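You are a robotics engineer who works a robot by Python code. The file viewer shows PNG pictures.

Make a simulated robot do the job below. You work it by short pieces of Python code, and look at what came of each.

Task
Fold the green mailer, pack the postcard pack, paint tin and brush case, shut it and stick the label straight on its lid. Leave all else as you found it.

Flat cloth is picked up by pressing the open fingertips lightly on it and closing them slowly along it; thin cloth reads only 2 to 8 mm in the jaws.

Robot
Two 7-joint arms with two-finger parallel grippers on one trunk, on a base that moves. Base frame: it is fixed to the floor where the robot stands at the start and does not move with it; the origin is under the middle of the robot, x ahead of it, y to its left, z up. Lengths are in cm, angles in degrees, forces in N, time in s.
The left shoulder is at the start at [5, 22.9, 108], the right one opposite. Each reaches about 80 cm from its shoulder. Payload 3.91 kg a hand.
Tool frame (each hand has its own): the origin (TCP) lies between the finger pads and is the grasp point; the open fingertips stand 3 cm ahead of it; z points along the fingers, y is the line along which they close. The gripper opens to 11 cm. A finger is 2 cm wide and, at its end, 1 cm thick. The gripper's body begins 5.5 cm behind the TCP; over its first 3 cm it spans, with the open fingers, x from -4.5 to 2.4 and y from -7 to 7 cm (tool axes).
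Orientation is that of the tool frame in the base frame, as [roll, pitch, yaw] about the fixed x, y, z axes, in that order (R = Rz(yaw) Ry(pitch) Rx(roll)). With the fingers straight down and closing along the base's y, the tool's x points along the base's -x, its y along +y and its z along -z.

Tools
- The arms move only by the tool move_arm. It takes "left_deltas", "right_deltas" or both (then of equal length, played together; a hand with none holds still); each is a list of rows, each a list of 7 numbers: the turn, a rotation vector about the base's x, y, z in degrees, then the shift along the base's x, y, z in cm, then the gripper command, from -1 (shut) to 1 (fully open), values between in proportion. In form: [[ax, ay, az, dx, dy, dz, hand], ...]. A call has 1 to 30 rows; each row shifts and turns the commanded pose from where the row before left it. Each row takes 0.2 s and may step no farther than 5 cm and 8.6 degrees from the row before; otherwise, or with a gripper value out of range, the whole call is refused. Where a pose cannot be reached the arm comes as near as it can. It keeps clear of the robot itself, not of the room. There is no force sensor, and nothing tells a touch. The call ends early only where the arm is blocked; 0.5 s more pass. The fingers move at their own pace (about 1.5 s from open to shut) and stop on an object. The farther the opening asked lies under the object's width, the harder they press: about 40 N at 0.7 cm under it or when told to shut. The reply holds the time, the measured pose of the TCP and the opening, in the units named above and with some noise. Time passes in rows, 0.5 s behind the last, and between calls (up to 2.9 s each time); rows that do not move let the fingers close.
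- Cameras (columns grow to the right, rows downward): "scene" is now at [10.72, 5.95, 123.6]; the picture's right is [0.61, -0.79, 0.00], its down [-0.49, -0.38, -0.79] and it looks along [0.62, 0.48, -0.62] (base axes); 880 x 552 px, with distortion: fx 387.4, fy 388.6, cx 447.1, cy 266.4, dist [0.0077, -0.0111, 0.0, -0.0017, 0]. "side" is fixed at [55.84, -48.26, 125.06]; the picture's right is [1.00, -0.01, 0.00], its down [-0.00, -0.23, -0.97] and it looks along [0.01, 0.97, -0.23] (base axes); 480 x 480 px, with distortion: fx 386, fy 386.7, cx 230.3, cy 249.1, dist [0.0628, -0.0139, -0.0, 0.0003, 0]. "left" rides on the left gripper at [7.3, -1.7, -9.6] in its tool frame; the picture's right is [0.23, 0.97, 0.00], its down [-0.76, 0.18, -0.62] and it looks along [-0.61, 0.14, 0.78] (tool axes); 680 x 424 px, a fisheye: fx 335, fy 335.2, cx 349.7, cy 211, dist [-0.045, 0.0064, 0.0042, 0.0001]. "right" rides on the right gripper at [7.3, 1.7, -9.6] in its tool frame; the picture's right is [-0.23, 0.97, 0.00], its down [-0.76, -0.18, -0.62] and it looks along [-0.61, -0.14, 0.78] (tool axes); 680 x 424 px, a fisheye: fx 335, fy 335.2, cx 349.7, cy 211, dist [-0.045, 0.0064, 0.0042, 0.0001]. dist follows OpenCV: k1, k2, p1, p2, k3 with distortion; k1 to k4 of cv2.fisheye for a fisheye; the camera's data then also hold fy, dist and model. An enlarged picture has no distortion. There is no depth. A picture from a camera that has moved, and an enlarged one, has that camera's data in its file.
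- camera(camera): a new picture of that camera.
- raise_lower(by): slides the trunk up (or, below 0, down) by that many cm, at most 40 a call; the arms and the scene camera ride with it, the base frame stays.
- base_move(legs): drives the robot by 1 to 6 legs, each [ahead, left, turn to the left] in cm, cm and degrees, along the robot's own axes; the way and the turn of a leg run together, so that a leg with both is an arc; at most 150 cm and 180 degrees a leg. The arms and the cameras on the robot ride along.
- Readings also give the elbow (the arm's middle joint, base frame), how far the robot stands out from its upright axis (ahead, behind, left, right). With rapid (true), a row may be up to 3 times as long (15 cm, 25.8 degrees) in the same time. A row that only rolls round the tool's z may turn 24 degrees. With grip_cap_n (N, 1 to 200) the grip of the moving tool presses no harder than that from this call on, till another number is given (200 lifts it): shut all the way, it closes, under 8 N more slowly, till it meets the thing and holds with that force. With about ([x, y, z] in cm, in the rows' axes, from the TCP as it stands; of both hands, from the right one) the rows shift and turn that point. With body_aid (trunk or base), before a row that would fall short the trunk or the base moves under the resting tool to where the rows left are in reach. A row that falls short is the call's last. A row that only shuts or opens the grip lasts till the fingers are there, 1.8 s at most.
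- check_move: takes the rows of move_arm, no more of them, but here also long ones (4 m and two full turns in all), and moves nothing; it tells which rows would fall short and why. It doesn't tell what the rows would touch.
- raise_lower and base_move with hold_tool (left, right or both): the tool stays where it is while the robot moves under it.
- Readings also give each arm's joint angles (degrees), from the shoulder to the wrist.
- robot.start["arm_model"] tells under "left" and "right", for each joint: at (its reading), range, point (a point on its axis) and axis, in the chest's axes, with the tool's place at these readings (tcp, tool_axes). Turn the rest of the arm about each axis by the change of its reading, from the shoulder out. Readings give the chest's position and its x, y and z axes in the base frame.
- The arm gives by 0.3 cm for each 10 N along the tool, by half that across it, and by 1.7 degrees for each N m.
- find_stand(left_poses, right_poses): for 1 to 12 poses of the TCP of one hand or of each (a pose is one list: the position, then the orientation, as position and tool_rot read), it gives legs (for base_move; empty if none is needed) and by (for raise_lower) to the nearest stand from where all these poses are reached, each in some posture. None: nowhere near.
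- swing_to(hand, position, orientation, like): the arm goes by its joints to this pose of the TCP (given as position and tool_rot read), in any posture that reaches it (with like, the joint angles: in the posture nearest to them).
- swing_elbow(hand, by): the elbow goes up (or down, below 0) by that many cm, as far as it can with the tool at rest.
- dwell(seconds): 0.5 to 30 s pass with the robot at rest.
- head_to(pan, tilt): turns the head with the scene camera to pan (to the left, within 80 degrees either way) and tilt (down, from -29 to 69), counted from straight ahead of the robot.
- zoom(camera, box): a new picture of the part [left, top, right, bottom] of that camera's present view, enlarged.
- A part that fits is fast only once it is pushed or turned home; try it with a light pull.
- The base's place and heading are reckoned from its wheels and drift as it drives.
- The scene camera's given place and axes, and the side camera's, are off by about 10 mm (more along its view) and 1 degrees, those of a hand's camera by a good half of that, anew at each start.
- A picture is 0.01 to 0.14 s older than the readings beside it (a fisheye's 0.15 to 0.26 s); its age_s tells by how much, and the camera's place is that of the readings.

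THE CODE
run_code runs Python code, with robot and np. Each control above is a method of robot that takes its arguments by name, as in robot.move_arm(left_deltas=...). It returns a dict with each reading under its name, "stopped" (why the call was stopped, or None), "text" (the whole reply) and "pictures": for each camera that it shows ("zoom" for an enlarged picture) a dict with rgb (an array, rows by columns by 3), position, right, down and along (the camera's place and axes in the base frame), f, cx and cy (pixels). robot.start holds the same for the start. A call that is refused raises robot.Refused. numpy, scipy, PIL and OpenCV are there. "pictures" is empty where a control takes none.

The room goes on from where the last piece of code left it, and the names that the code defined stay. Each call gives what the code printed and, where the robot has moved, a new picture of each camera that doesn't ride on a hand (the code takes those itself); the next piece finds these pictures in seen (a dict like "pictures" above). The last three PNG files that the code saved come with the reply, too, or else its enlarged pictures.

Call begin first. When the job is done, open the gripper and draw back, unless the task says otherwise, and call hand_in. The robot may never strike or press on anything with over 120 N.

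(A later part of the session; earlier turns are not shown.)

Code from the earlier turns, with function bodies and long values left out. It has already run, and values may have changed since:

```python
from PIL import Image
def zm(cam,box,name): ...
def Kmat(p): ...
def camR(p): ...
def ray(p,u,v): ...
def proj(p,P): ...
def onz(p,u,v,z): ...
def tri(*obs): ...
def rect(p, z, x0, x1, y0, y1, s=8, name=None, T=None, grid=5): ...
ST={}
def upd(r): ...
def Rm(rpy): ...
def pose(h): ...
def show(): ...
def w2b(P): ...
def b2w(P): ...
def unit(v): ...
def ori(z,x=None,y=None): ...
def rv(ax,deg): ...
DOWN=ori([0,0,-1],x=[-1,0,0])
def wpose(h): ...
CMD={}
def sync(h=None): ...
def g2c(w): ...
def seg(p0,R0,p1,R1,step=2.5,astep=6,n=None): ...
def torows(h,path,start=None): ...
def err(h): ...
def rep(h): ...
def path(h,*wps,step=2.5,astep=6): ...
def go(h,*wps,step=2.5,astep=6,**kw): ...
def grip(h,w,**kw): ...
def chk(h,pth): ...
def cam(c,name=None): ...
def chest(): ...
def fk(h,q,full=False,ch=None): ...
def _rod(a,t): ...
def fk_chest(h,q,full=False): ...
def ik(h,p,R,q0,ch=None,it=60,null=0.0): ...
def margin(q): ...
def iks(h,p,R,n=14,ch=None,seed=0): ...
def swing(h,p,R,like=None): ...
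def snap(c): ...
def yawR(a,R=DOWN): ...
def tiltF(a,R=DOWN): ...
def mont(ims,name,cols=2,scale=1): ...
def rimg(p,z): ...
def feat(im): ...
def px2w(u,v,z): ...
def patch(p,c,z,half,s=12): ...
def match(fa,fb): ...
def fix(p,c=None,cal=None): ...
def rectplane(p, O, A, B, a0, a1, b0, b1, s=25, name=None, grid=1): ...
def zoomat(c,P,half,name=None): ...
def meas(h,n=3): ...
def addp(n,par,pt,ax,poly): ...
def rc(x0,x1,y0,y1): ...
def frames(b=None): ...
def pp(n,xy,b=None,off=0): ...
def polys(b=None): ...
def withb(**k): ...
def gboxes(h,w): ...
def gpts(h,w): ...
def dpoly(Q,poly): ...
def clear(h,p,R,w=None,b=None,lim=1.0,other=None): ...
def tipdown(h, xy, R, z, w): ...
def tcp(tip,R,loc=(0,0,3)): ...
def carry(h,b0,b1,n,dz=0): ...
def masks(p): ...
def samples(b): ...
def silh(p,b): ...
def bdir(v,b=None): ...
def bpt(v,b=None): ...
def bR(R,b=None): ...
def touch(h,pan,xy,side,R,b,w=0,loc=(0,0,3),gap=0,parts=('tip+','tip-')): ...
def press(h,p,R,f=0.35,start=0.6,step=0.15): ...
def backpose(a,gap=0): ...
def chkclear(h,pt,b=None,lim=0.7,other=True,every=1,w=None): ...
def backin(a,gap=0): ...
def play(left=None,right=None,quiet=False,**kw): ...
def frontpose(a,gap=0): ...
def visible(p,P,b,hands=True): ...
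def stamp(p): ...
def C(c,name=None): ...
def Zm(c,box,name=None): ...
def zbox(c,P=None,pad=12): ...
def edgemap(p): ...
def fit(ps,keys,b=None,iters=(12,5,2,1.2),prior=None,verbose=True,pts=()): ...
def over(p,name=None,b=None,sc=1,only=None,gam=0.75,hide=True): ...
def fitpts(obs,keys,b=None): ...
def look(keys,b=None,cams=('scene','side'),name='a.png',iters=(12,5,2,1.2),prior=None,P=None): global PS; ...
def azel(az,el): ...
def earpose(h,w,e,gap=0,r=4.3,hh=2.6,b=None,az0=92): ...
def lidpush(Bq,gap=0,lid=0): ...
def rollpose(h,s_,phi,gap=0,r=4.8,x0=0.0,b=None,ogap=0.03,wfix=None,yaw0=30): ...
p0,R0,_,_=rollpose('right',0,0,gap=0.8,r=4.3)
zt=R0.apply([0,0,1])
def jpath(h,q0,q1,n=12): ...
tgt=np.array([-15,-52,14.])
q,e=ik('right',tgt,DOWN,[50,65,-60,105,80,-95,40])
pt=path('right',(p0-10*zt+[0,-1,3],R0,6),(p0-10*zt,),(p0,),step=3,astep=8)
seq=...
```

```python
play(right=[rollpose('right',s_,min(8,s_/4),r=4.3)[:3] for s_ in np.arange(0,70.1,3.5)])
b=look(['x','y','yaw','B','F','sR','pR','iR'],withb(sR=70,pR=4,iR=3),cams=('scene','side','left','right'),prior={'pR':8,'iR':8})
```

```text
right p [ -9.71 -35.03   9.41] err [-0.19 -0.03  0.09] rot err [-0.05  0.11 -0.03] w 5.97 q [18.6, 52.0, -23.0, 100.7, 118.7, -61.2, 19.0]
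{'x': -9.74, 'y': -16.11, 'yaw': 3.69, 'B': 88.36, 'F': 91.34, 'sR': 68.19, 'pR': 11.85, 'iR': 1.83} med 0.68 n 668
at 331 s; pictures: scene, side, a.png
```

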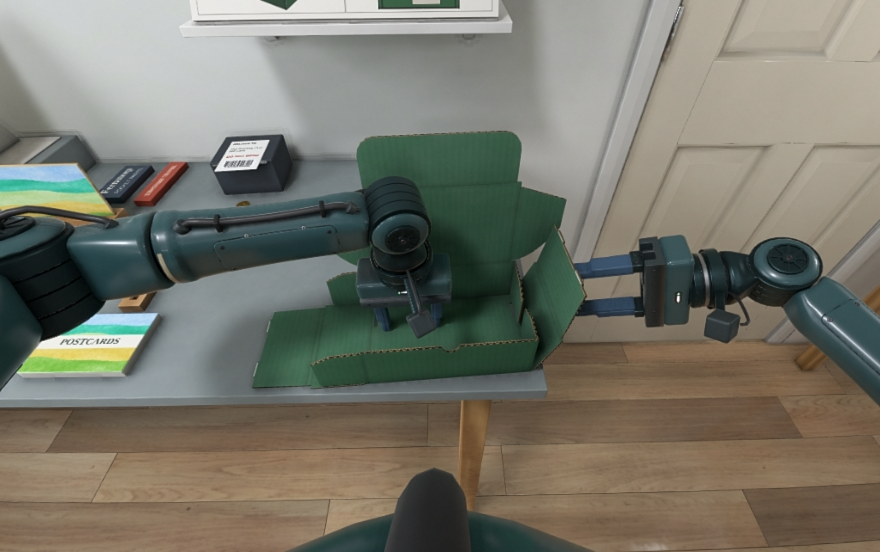

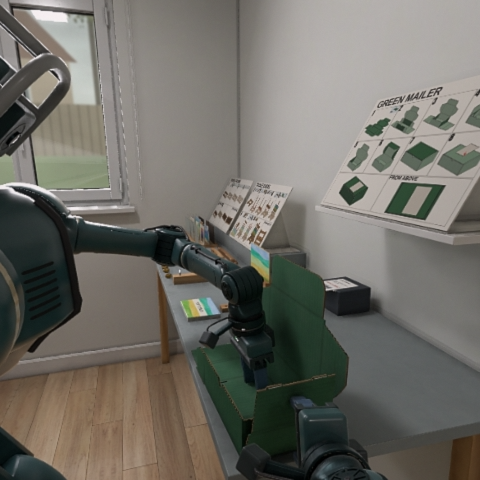

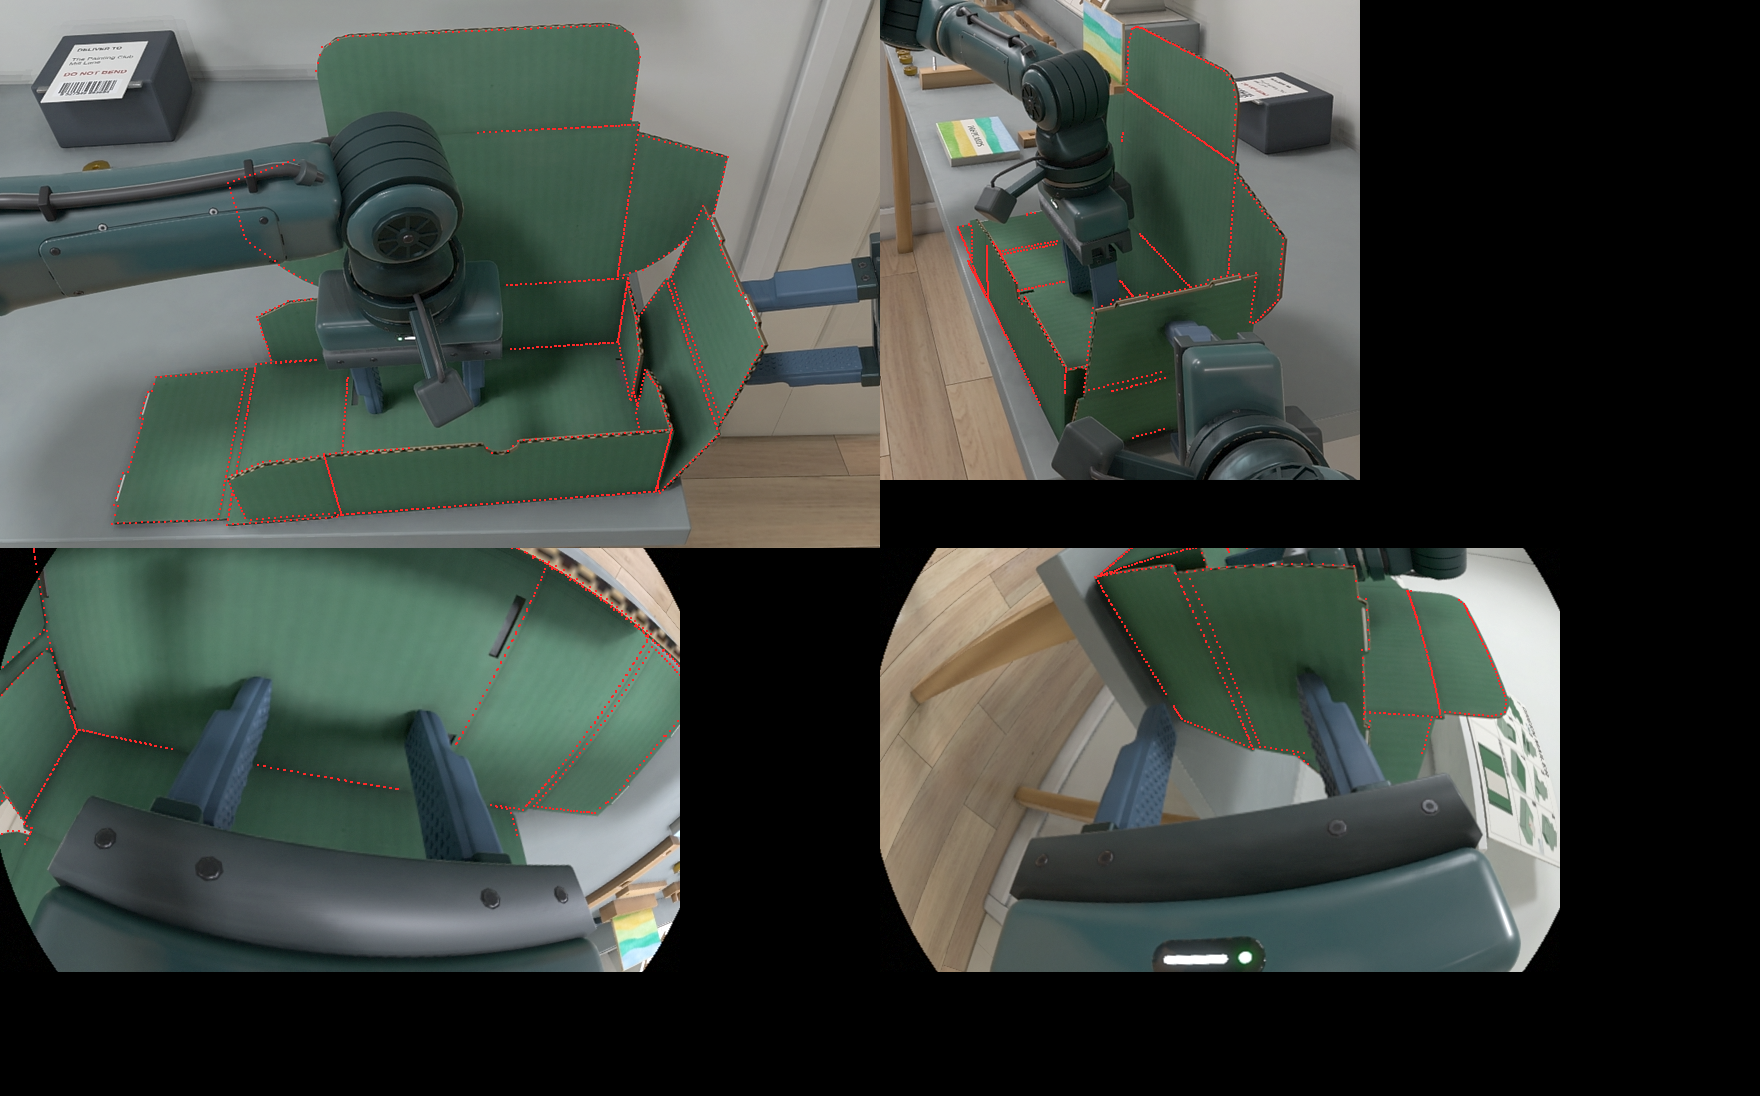

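```python
BX=b
play(right=[rollpose('right',s_,10,r=4.4)[:3] for s_ in np.arange(72,90.1,3)]+[rollpose('right',90,f,r=4.6)[:3] for f in np.arange(14,42.1,4)])
b=look(['x','y','yaw','B','F','sR','pR','iR'],withb(sR=90,pR=25,iR=15),cams=('scene','side','left','right'),prior={'pR':12,'iR':12})
```

```text
right p [ -8.84 -28.28  11.9 ] err [0.11 0.07 0.08] rot err [ 0.11 -0.19 -0.28] w 5.97 q [51.4, 42.5, -45.9, 102.6, 92.2, -83.8, 44.4]
{'x': -9.73, 'y': -16.14, 'yaw': 3.66, 'B': 88.35, 'F': 91.17, 'sR': 89.62, 'pR': 17.42, 'iR': 24.99} med 0.51 n 606
at 334 s; pictures: scene, side, a.png
```

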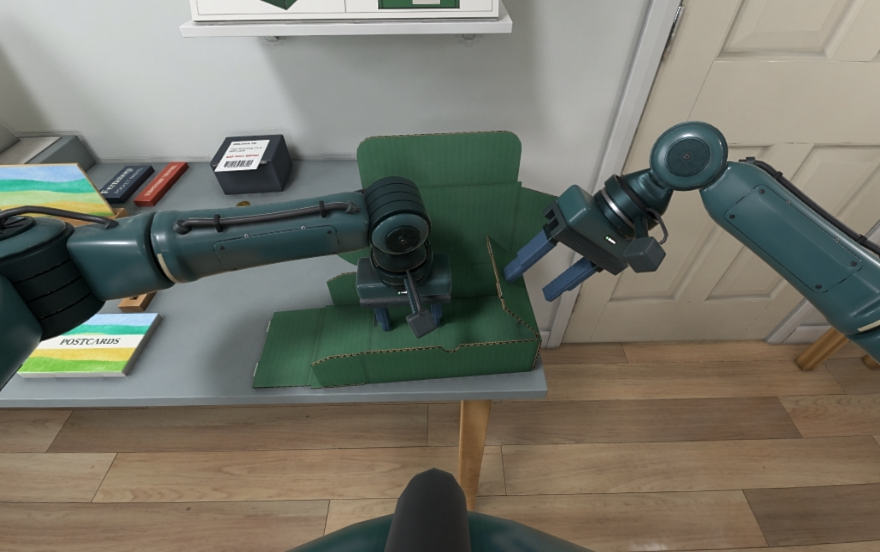

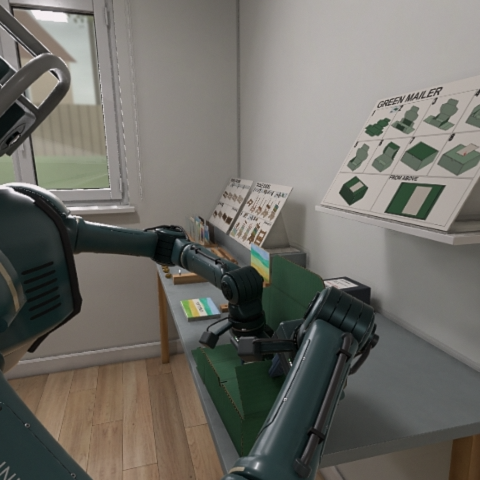

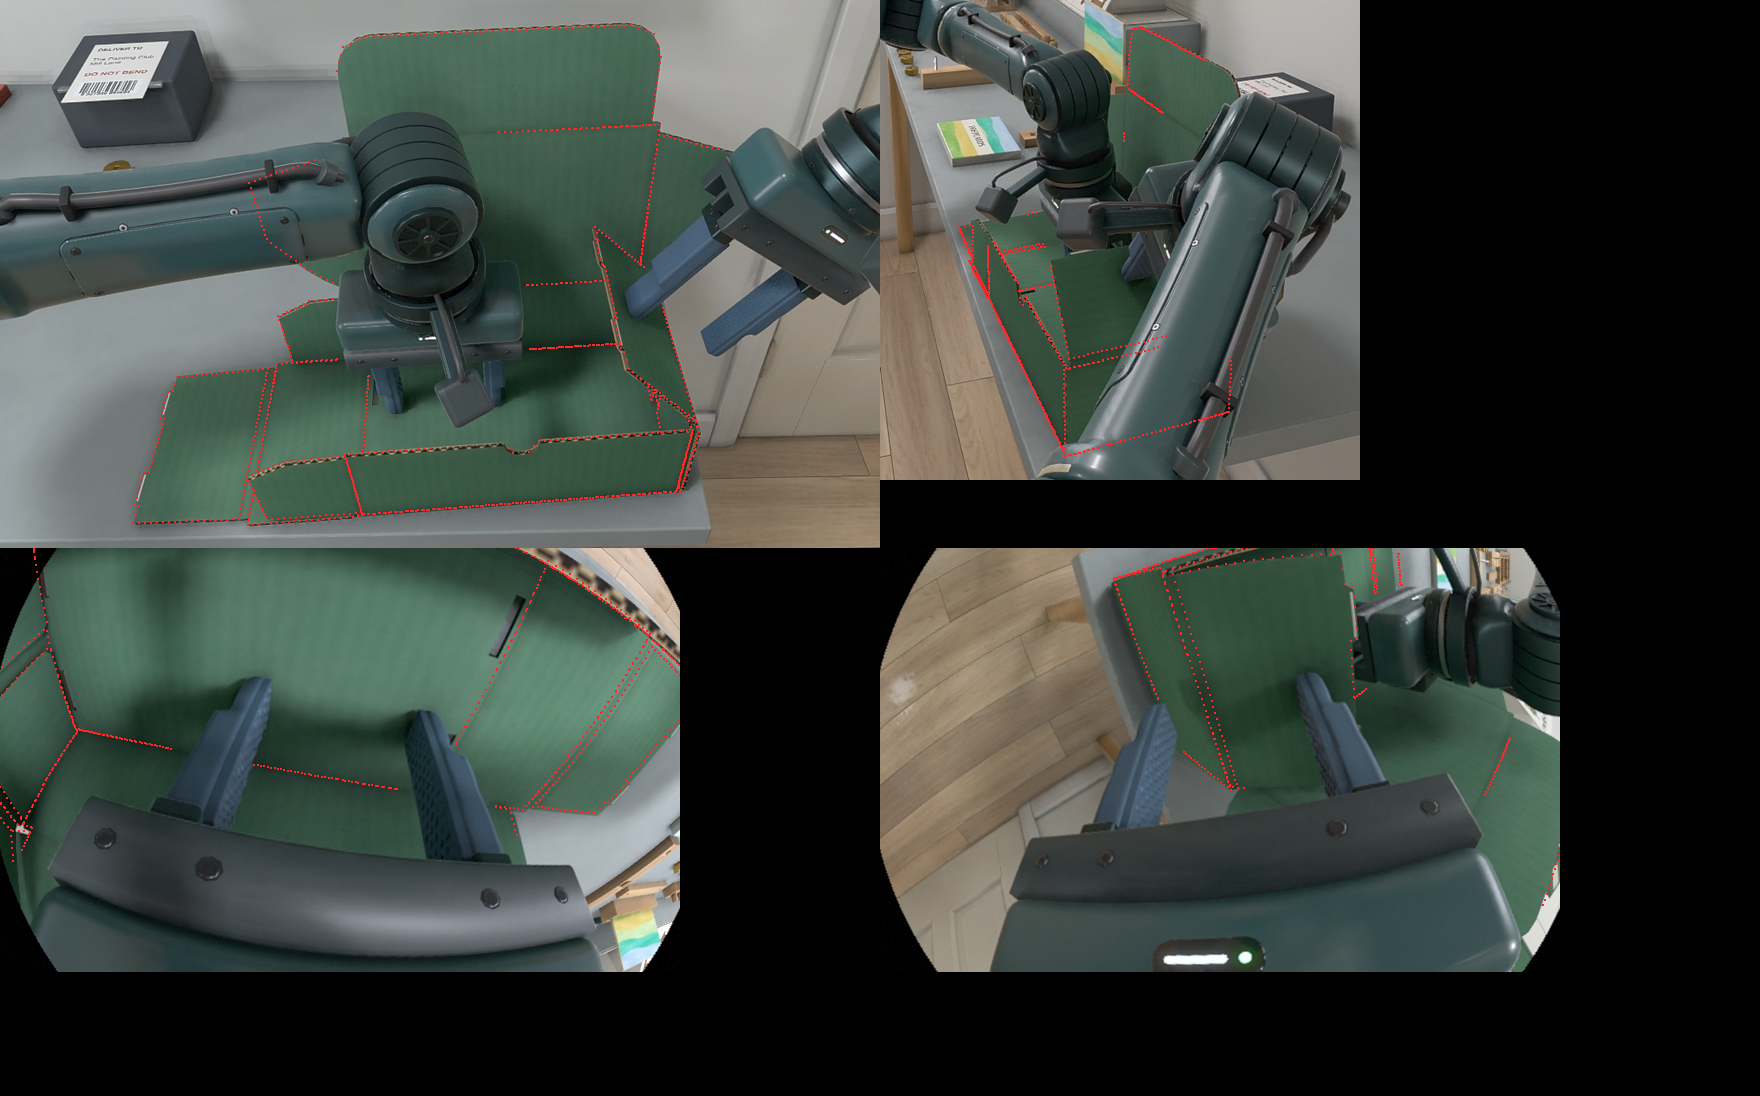

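```python
BX=b
play(right=[rollpose('right',90,f,r=4.7,wfix=5.6)[:3] for f in np.arange(46,82.1,3)])
b=look(['x','y','yaw','B','F','sR','pR','iR'],withb(sR=90,pR=42,iR=40),cams=('scene','side','left','right'),prior={'pR':12,'iR':12})
```

```text
right p [ -9.23 -25.54  10.76] err [-0.1   0.05  0.04] rot err [-0.21  0.19  0.14] w 5.57 q [62.4, 32.7, -58.3, 102.3, 78.1, -97.0, 57.7]
{'x': -9.75, 'y': -16.1, 'yaw': 3.56, 'B': 88.25, 'F': 91.24, 'sR': 89.38, 'pR': 64.23, 'iR': 14.91} med 0.53 n 533
at 337 s; pictures: scene, side, a.png
```

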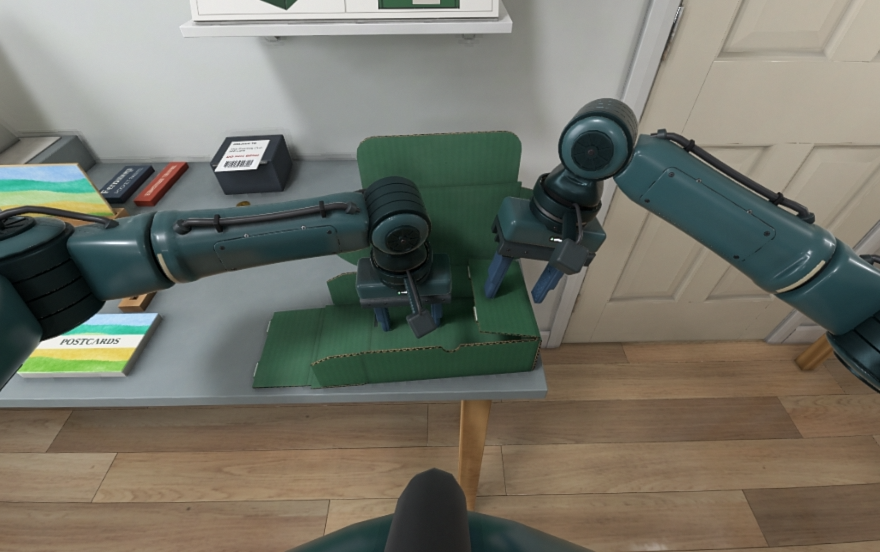

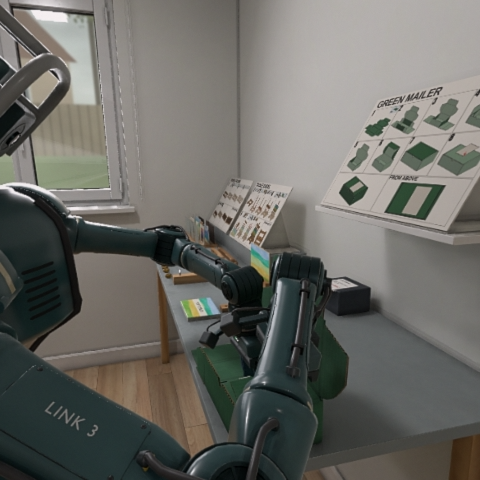

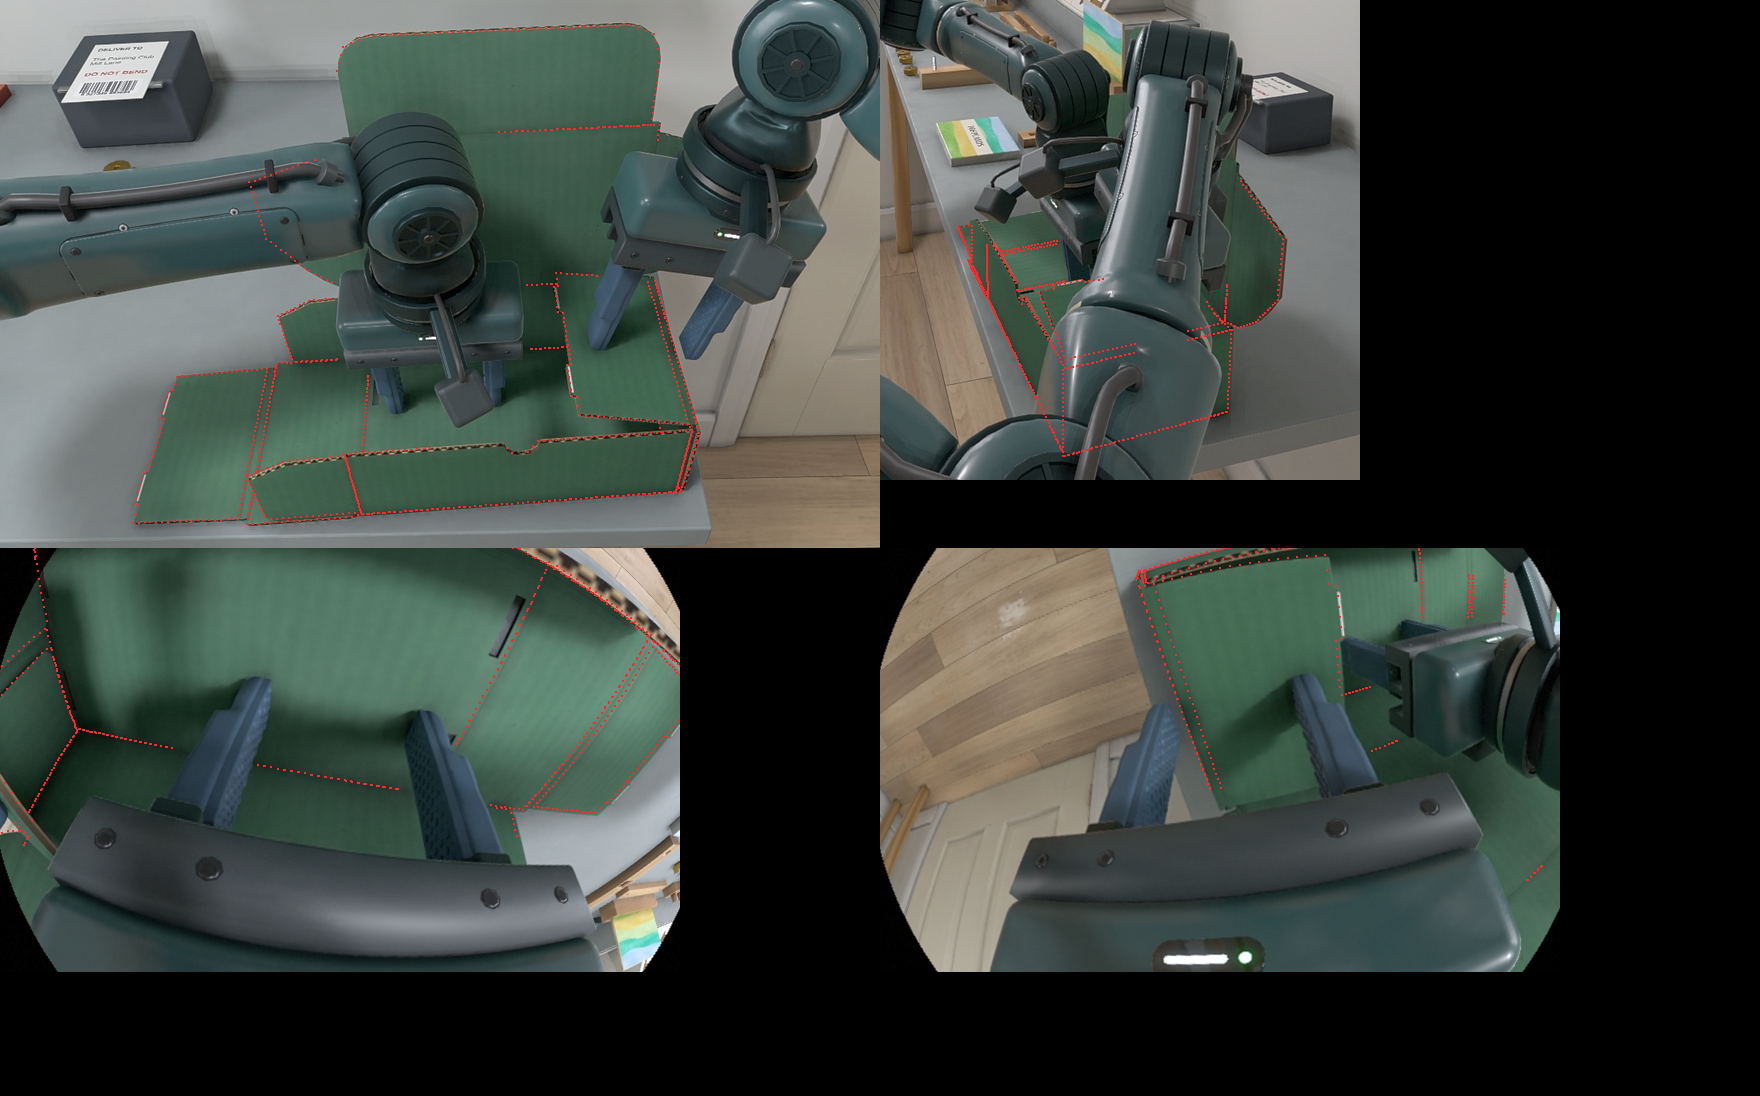

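```python
BX=b
def rollsteps(h,f0,f1,w0,**kw):
    out=[]; w=w0
    for f in np.arange(f0,f1+.01,1.0):
        p,R,wn,_=rollpose(h,90,f,**kw)
        if wn<=w-0.34 or f>=f1-0.5 and wn<w-0.3:
            w=wn; out+=[(p,R,w),(p,R,w)]
        elif f<112 and int(f)%3==0:
            out.append(rollpose(h,90,f,wfix=w,**kw)[:3])
    return out
pt=rollsteps('right',84,132,5.6); print([e[2] for e in pt])
play(right=pt)
b=look(['x','y','yaw','B','F','sR','pR','iR'],withb(sR=90,pR=80,iR=48),cams=('scene','side','left','right'),prior={'pR':12,'iR':12})
```

```text
[5.6, 5.6, 5.6, 5.6, 5.6, 5.6, 5.6, 5.6, 5.6, 5.6, np.float64(5.25), np.float64(5.25), np.float64(4.91), np.float64(4.91), np.float64(4.57), np.float64(4.57)]
right p [ -9.4  -25.23   7.33] err [-0.21 -0.09  0.04] rot err [ 0.01 -0.1   0.04] w 4.57 q [63.2, 29.8, -65.5, 100.6, 71.7, -98.4, 60.0]
{'x': -9.73, 'y': -16.07, 'yaw': 3.6, 'B': 88.22, 'F': 91.55, 'sR': 88.16, 'pR': 122.5, 'iR': 3.14} med 0.56 n 459
at 341 s; pictures: scene, side, a.png
```

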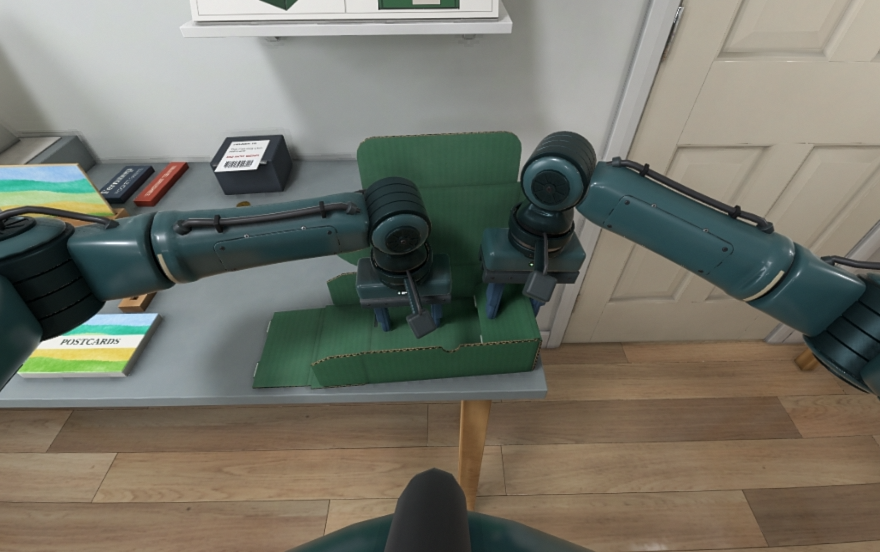

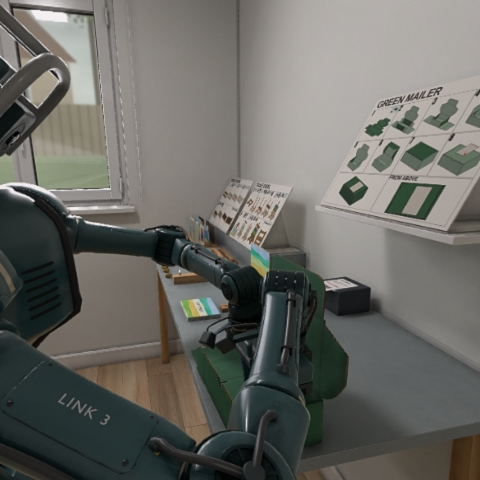

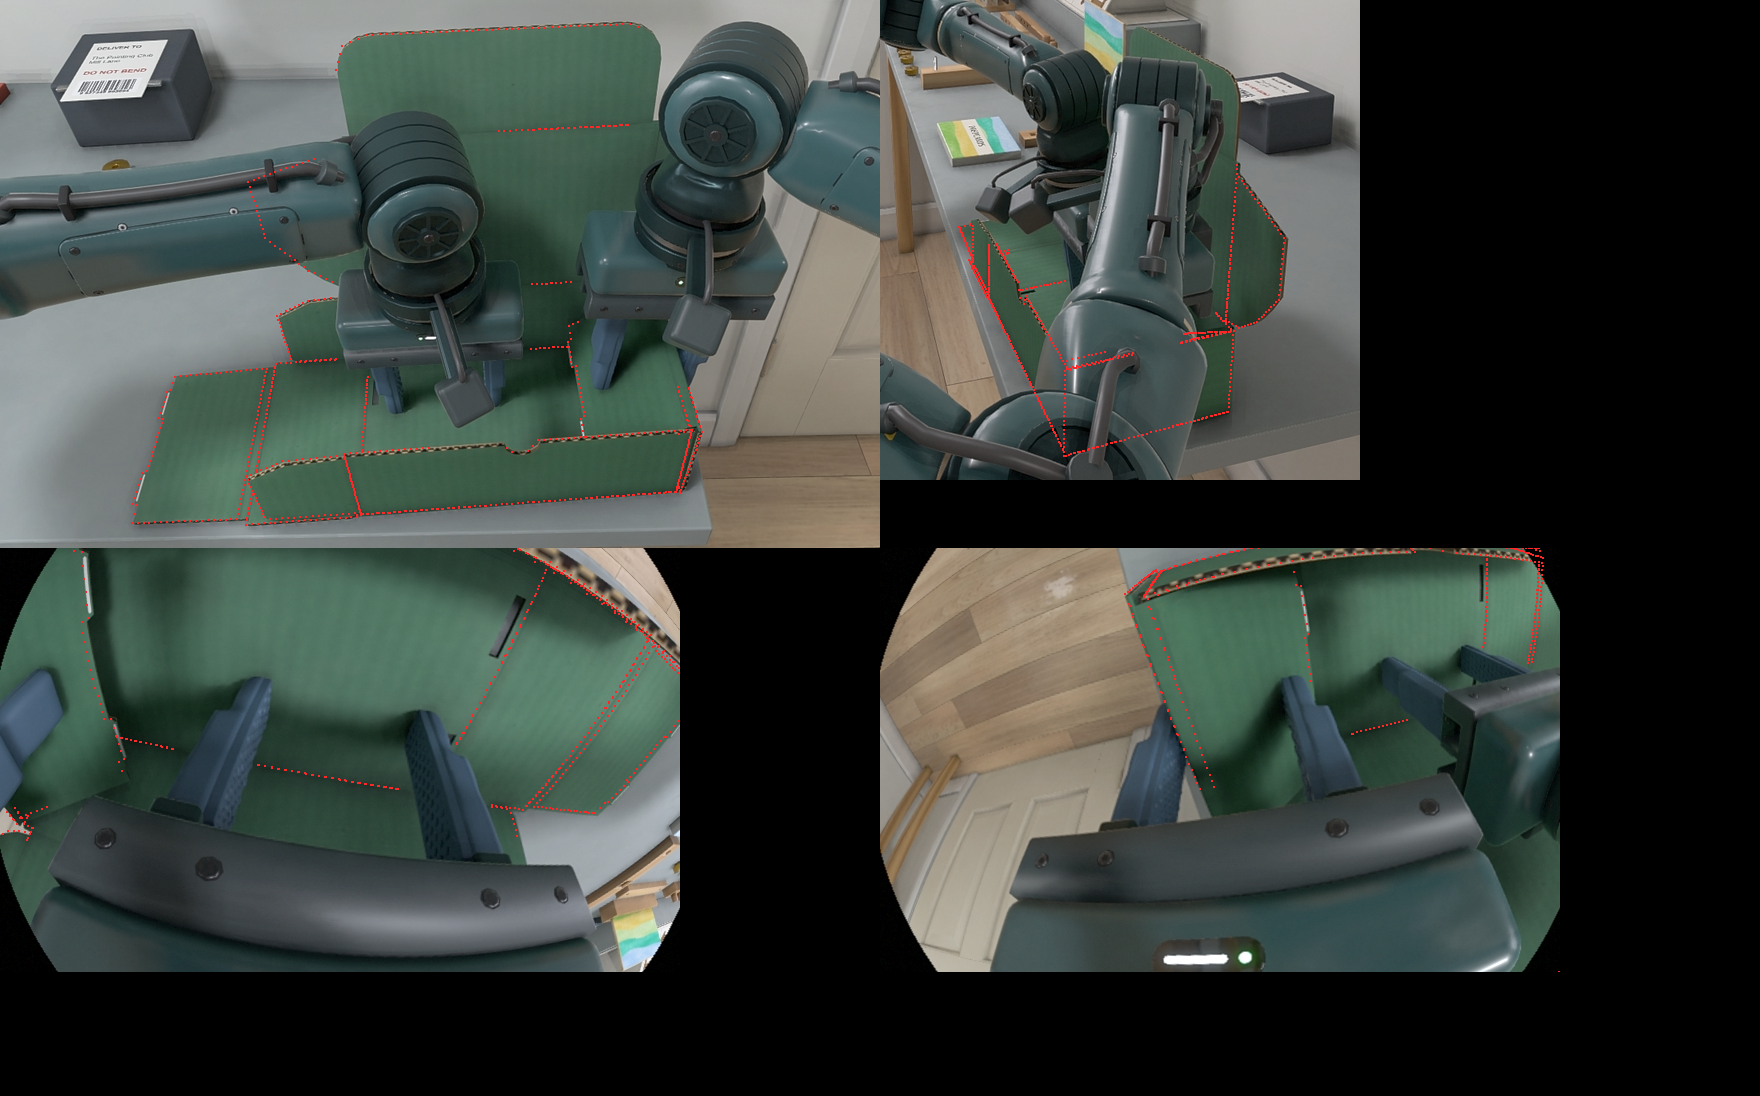

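```python
BX=b
P=bpt([-6.4,-10.3,7.0])
z1=zoomat('scene',P,45); z2=zoomat('right',P,70)
mont([over(z1,only=['pR','iR']),np.array(Image.fromarray((255*(z1['rgb']/255.)**.7).astype(np.uint8))),over(z2,only=['pR','iR']),(255*(z2['rgb']/255.)**.7).astype(np.uint8)],'a.png')
```

```text
at 341 s; pictures: a.png
```

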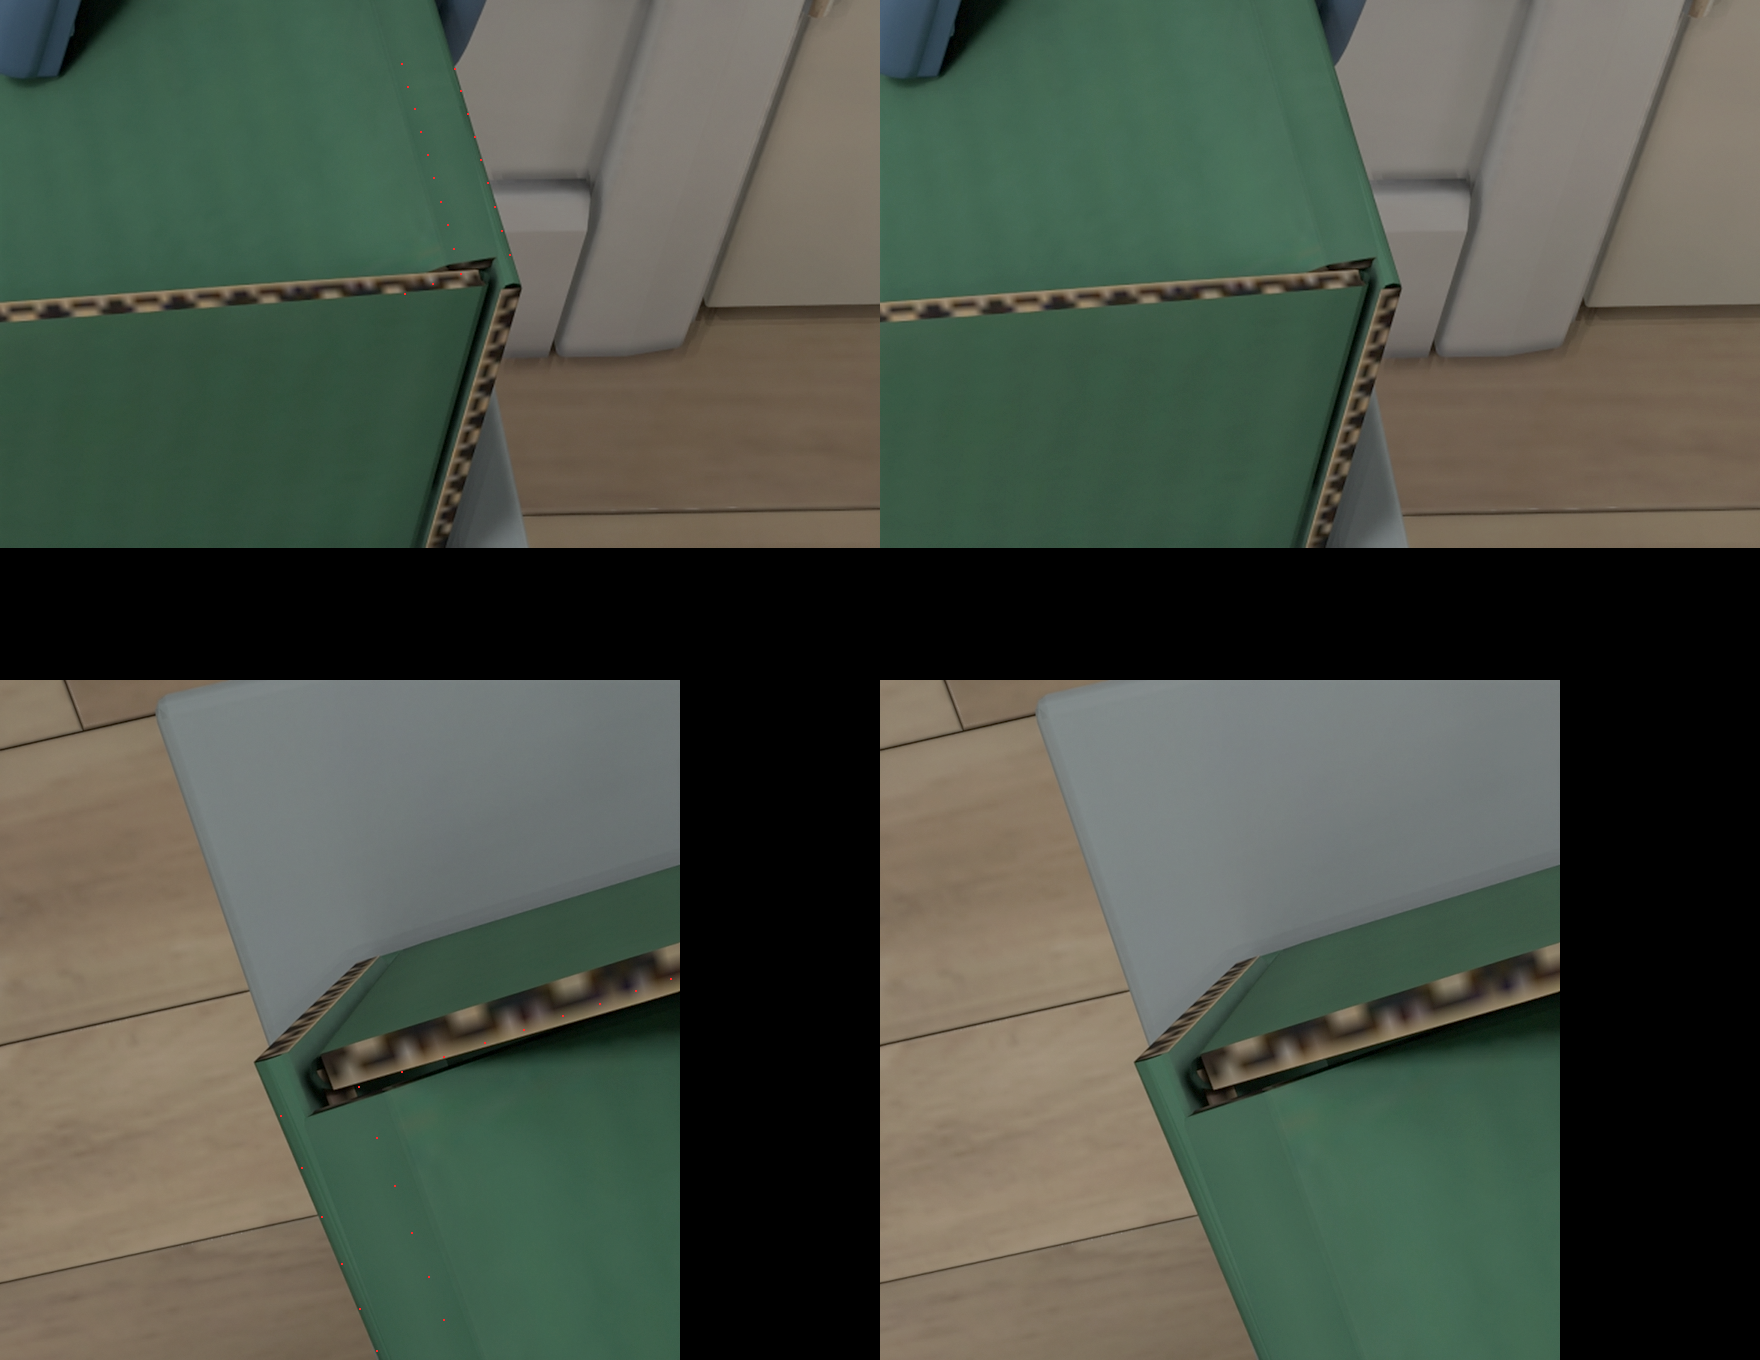

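```python
def gam(p,g=.7): return (255*(p['rgb']/255.)**g).astype(np.uint8)
pt=rollsteps('right',131,146,4.57); print([float(e[2]) for e in pt])
play(right=pt)
b=look(['x','y','yaw','B','F','sR','pR','iR'],withb(pR=125,iR=15),cams=('scene','left','right'),prior={'pR':20,'iR':20},name=None)
z1=zoomat('scene',bpt([-3,-9,5.0]),70); z2=zoomat('right',bpt([-6.4,-10.3,7.0]),70)
mont([gam(z1),gam(z2),over(PS[1],b=b),over(PS[2],b=b)],'a.png'); rep('left')
```

```text
[4.23, 4.23, 3.86, 3.86]
right p [ -9.23 -25.44   6.9 ] err [-0.08 -0.08  0.27] rot err [-0.31  0.08 -0.2 ] w 3.82 q [63.6, 29.2, -66.6, 99.9, 70.7, -99.5, 60.3]
{'x': -9.73, 'y': -16.1, 'yaw': 3.6, 'B': 88.32, 'F': 91.22, 'sR': 89.48, 'pR': 126.49, 'iR': 7.78} med 0.81 n 331
left p [ -8.35 -11.13   3.41] err [ 0.06 -0.12  0.66] rot err [ 0.03 -0.4  -0.23] w 6.03 q [75.4, 22.4, -88.8, 96.3, 69.0, -85.6, 78.3]
at 342 s; pictures: scene, side, a.png
```

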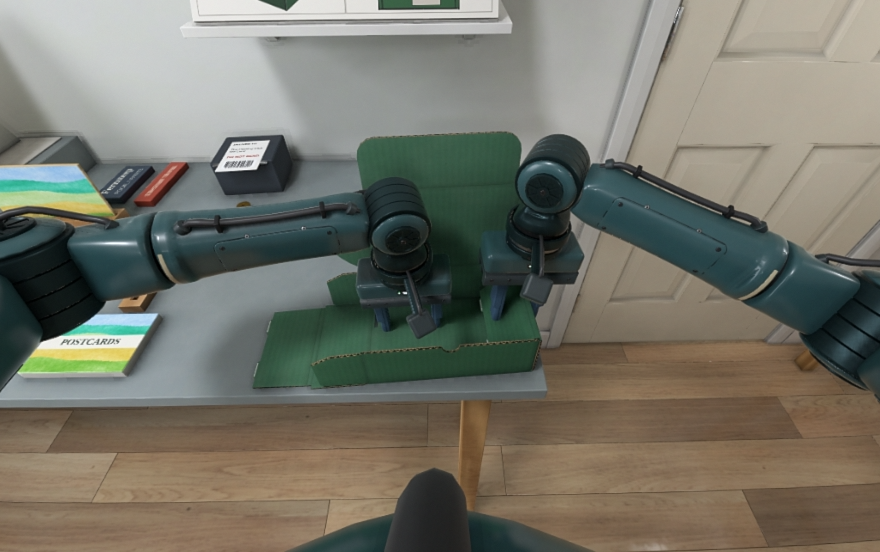

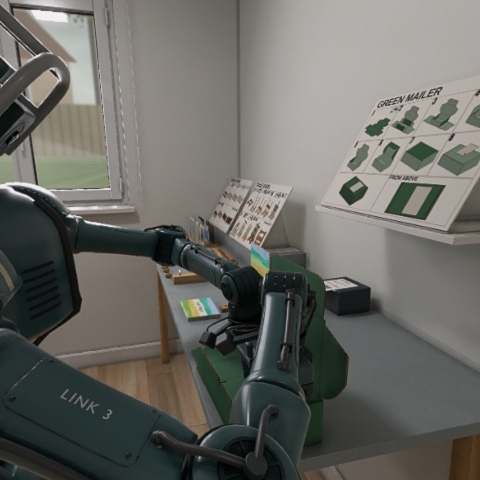

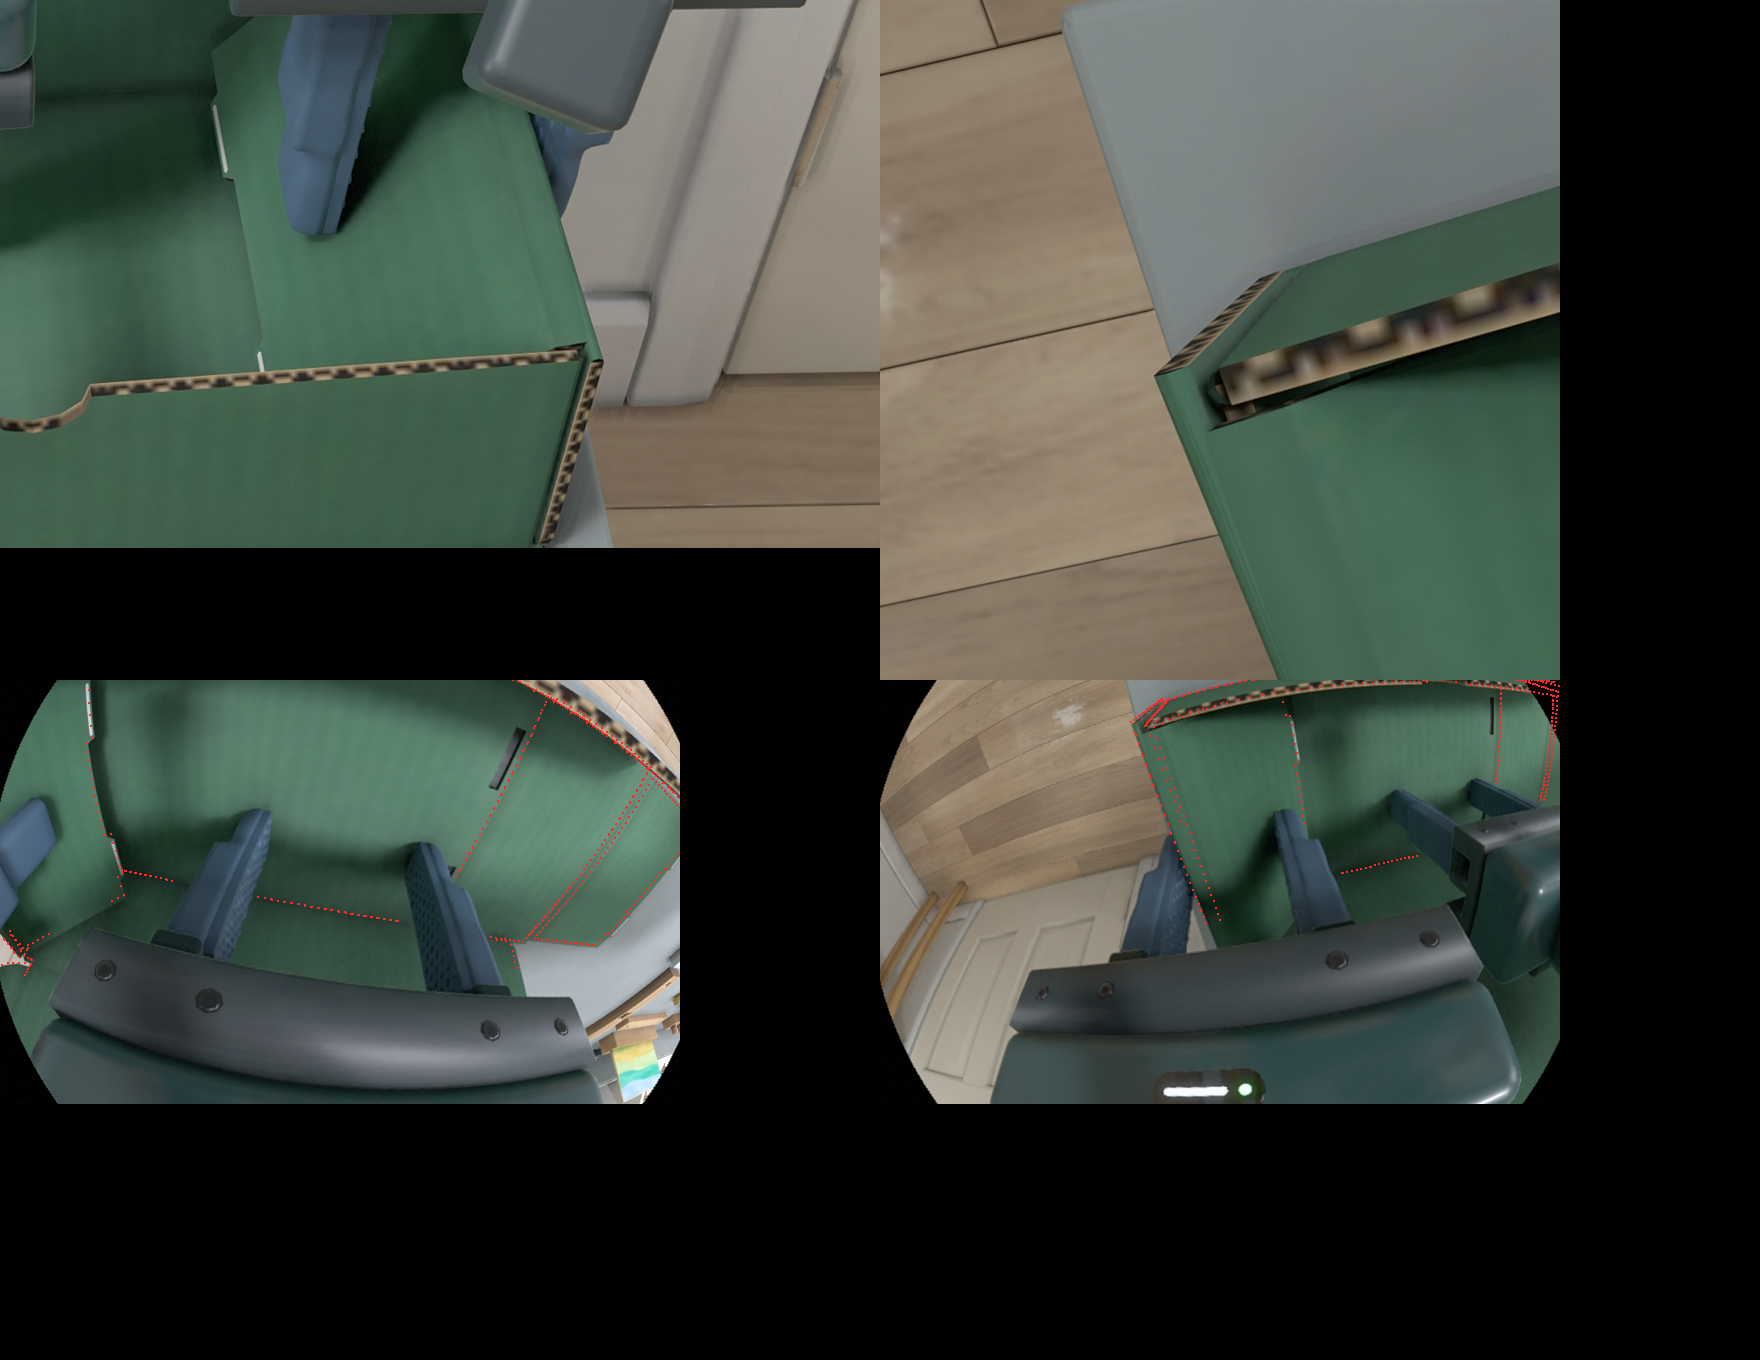

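```python
BX=b
def peek(h='right',sg=-1):
    z1=zoomat('scene',bpt([-3,sg*9,5.0]),70); z2=zoomat(h,bpt([-6.4,sg*10.3,7.0]),70)
    mont([gam(z1),gam(z2),over(PS[1],b=b),over(PS[2],b=b)],'a.png')
for f in (147,152):
    p,R,w,_=rollpose('right',90,f); play(right=[(p,R,w)]*2)
    b=look(['x','y','yaw','B','F','sR','pR','iR'],dict(b,iR=b['iR']+5),cams=('scene','left','right'),prior={'pR':10,'iR':20},name=None)
peek()
```

```text
right p [ -9.18 -25.62   6.65] err [-0.04 -0.11  0.25] rot err [-0.24 -0.12 -0.1 ] w 3.49 q [63.6, 29.1, -67.0, 99.9, 70.1, -99.6, 60.4]
{'x': -9.74, 'y': -16.1, 'yaw': 3.55, 'B': 88.38, 'F': 90.56, 'sR': 88.91, 'pR': 130.65, 'iR': 9.96} med 0.68 n 333
right p [ -9.07 -25.63   6.41] err [0.06 0.02 0.22] rot err [-0.21  0.09 -0.3 ] w 3.14 q [63.6, 29.0, -67.3, 99.4, 70.0, -99.9, 60.2]
{'x': -9.78, 'y': -16.08, 'yaw': 3.49, 'B': 88.31, 'F': 91.37, 'sR': 89.61, 'pR': 126.65, 'iR': 19.24} med 0.85 n 332
at 343 s; pictures: scene, side, a.png
```

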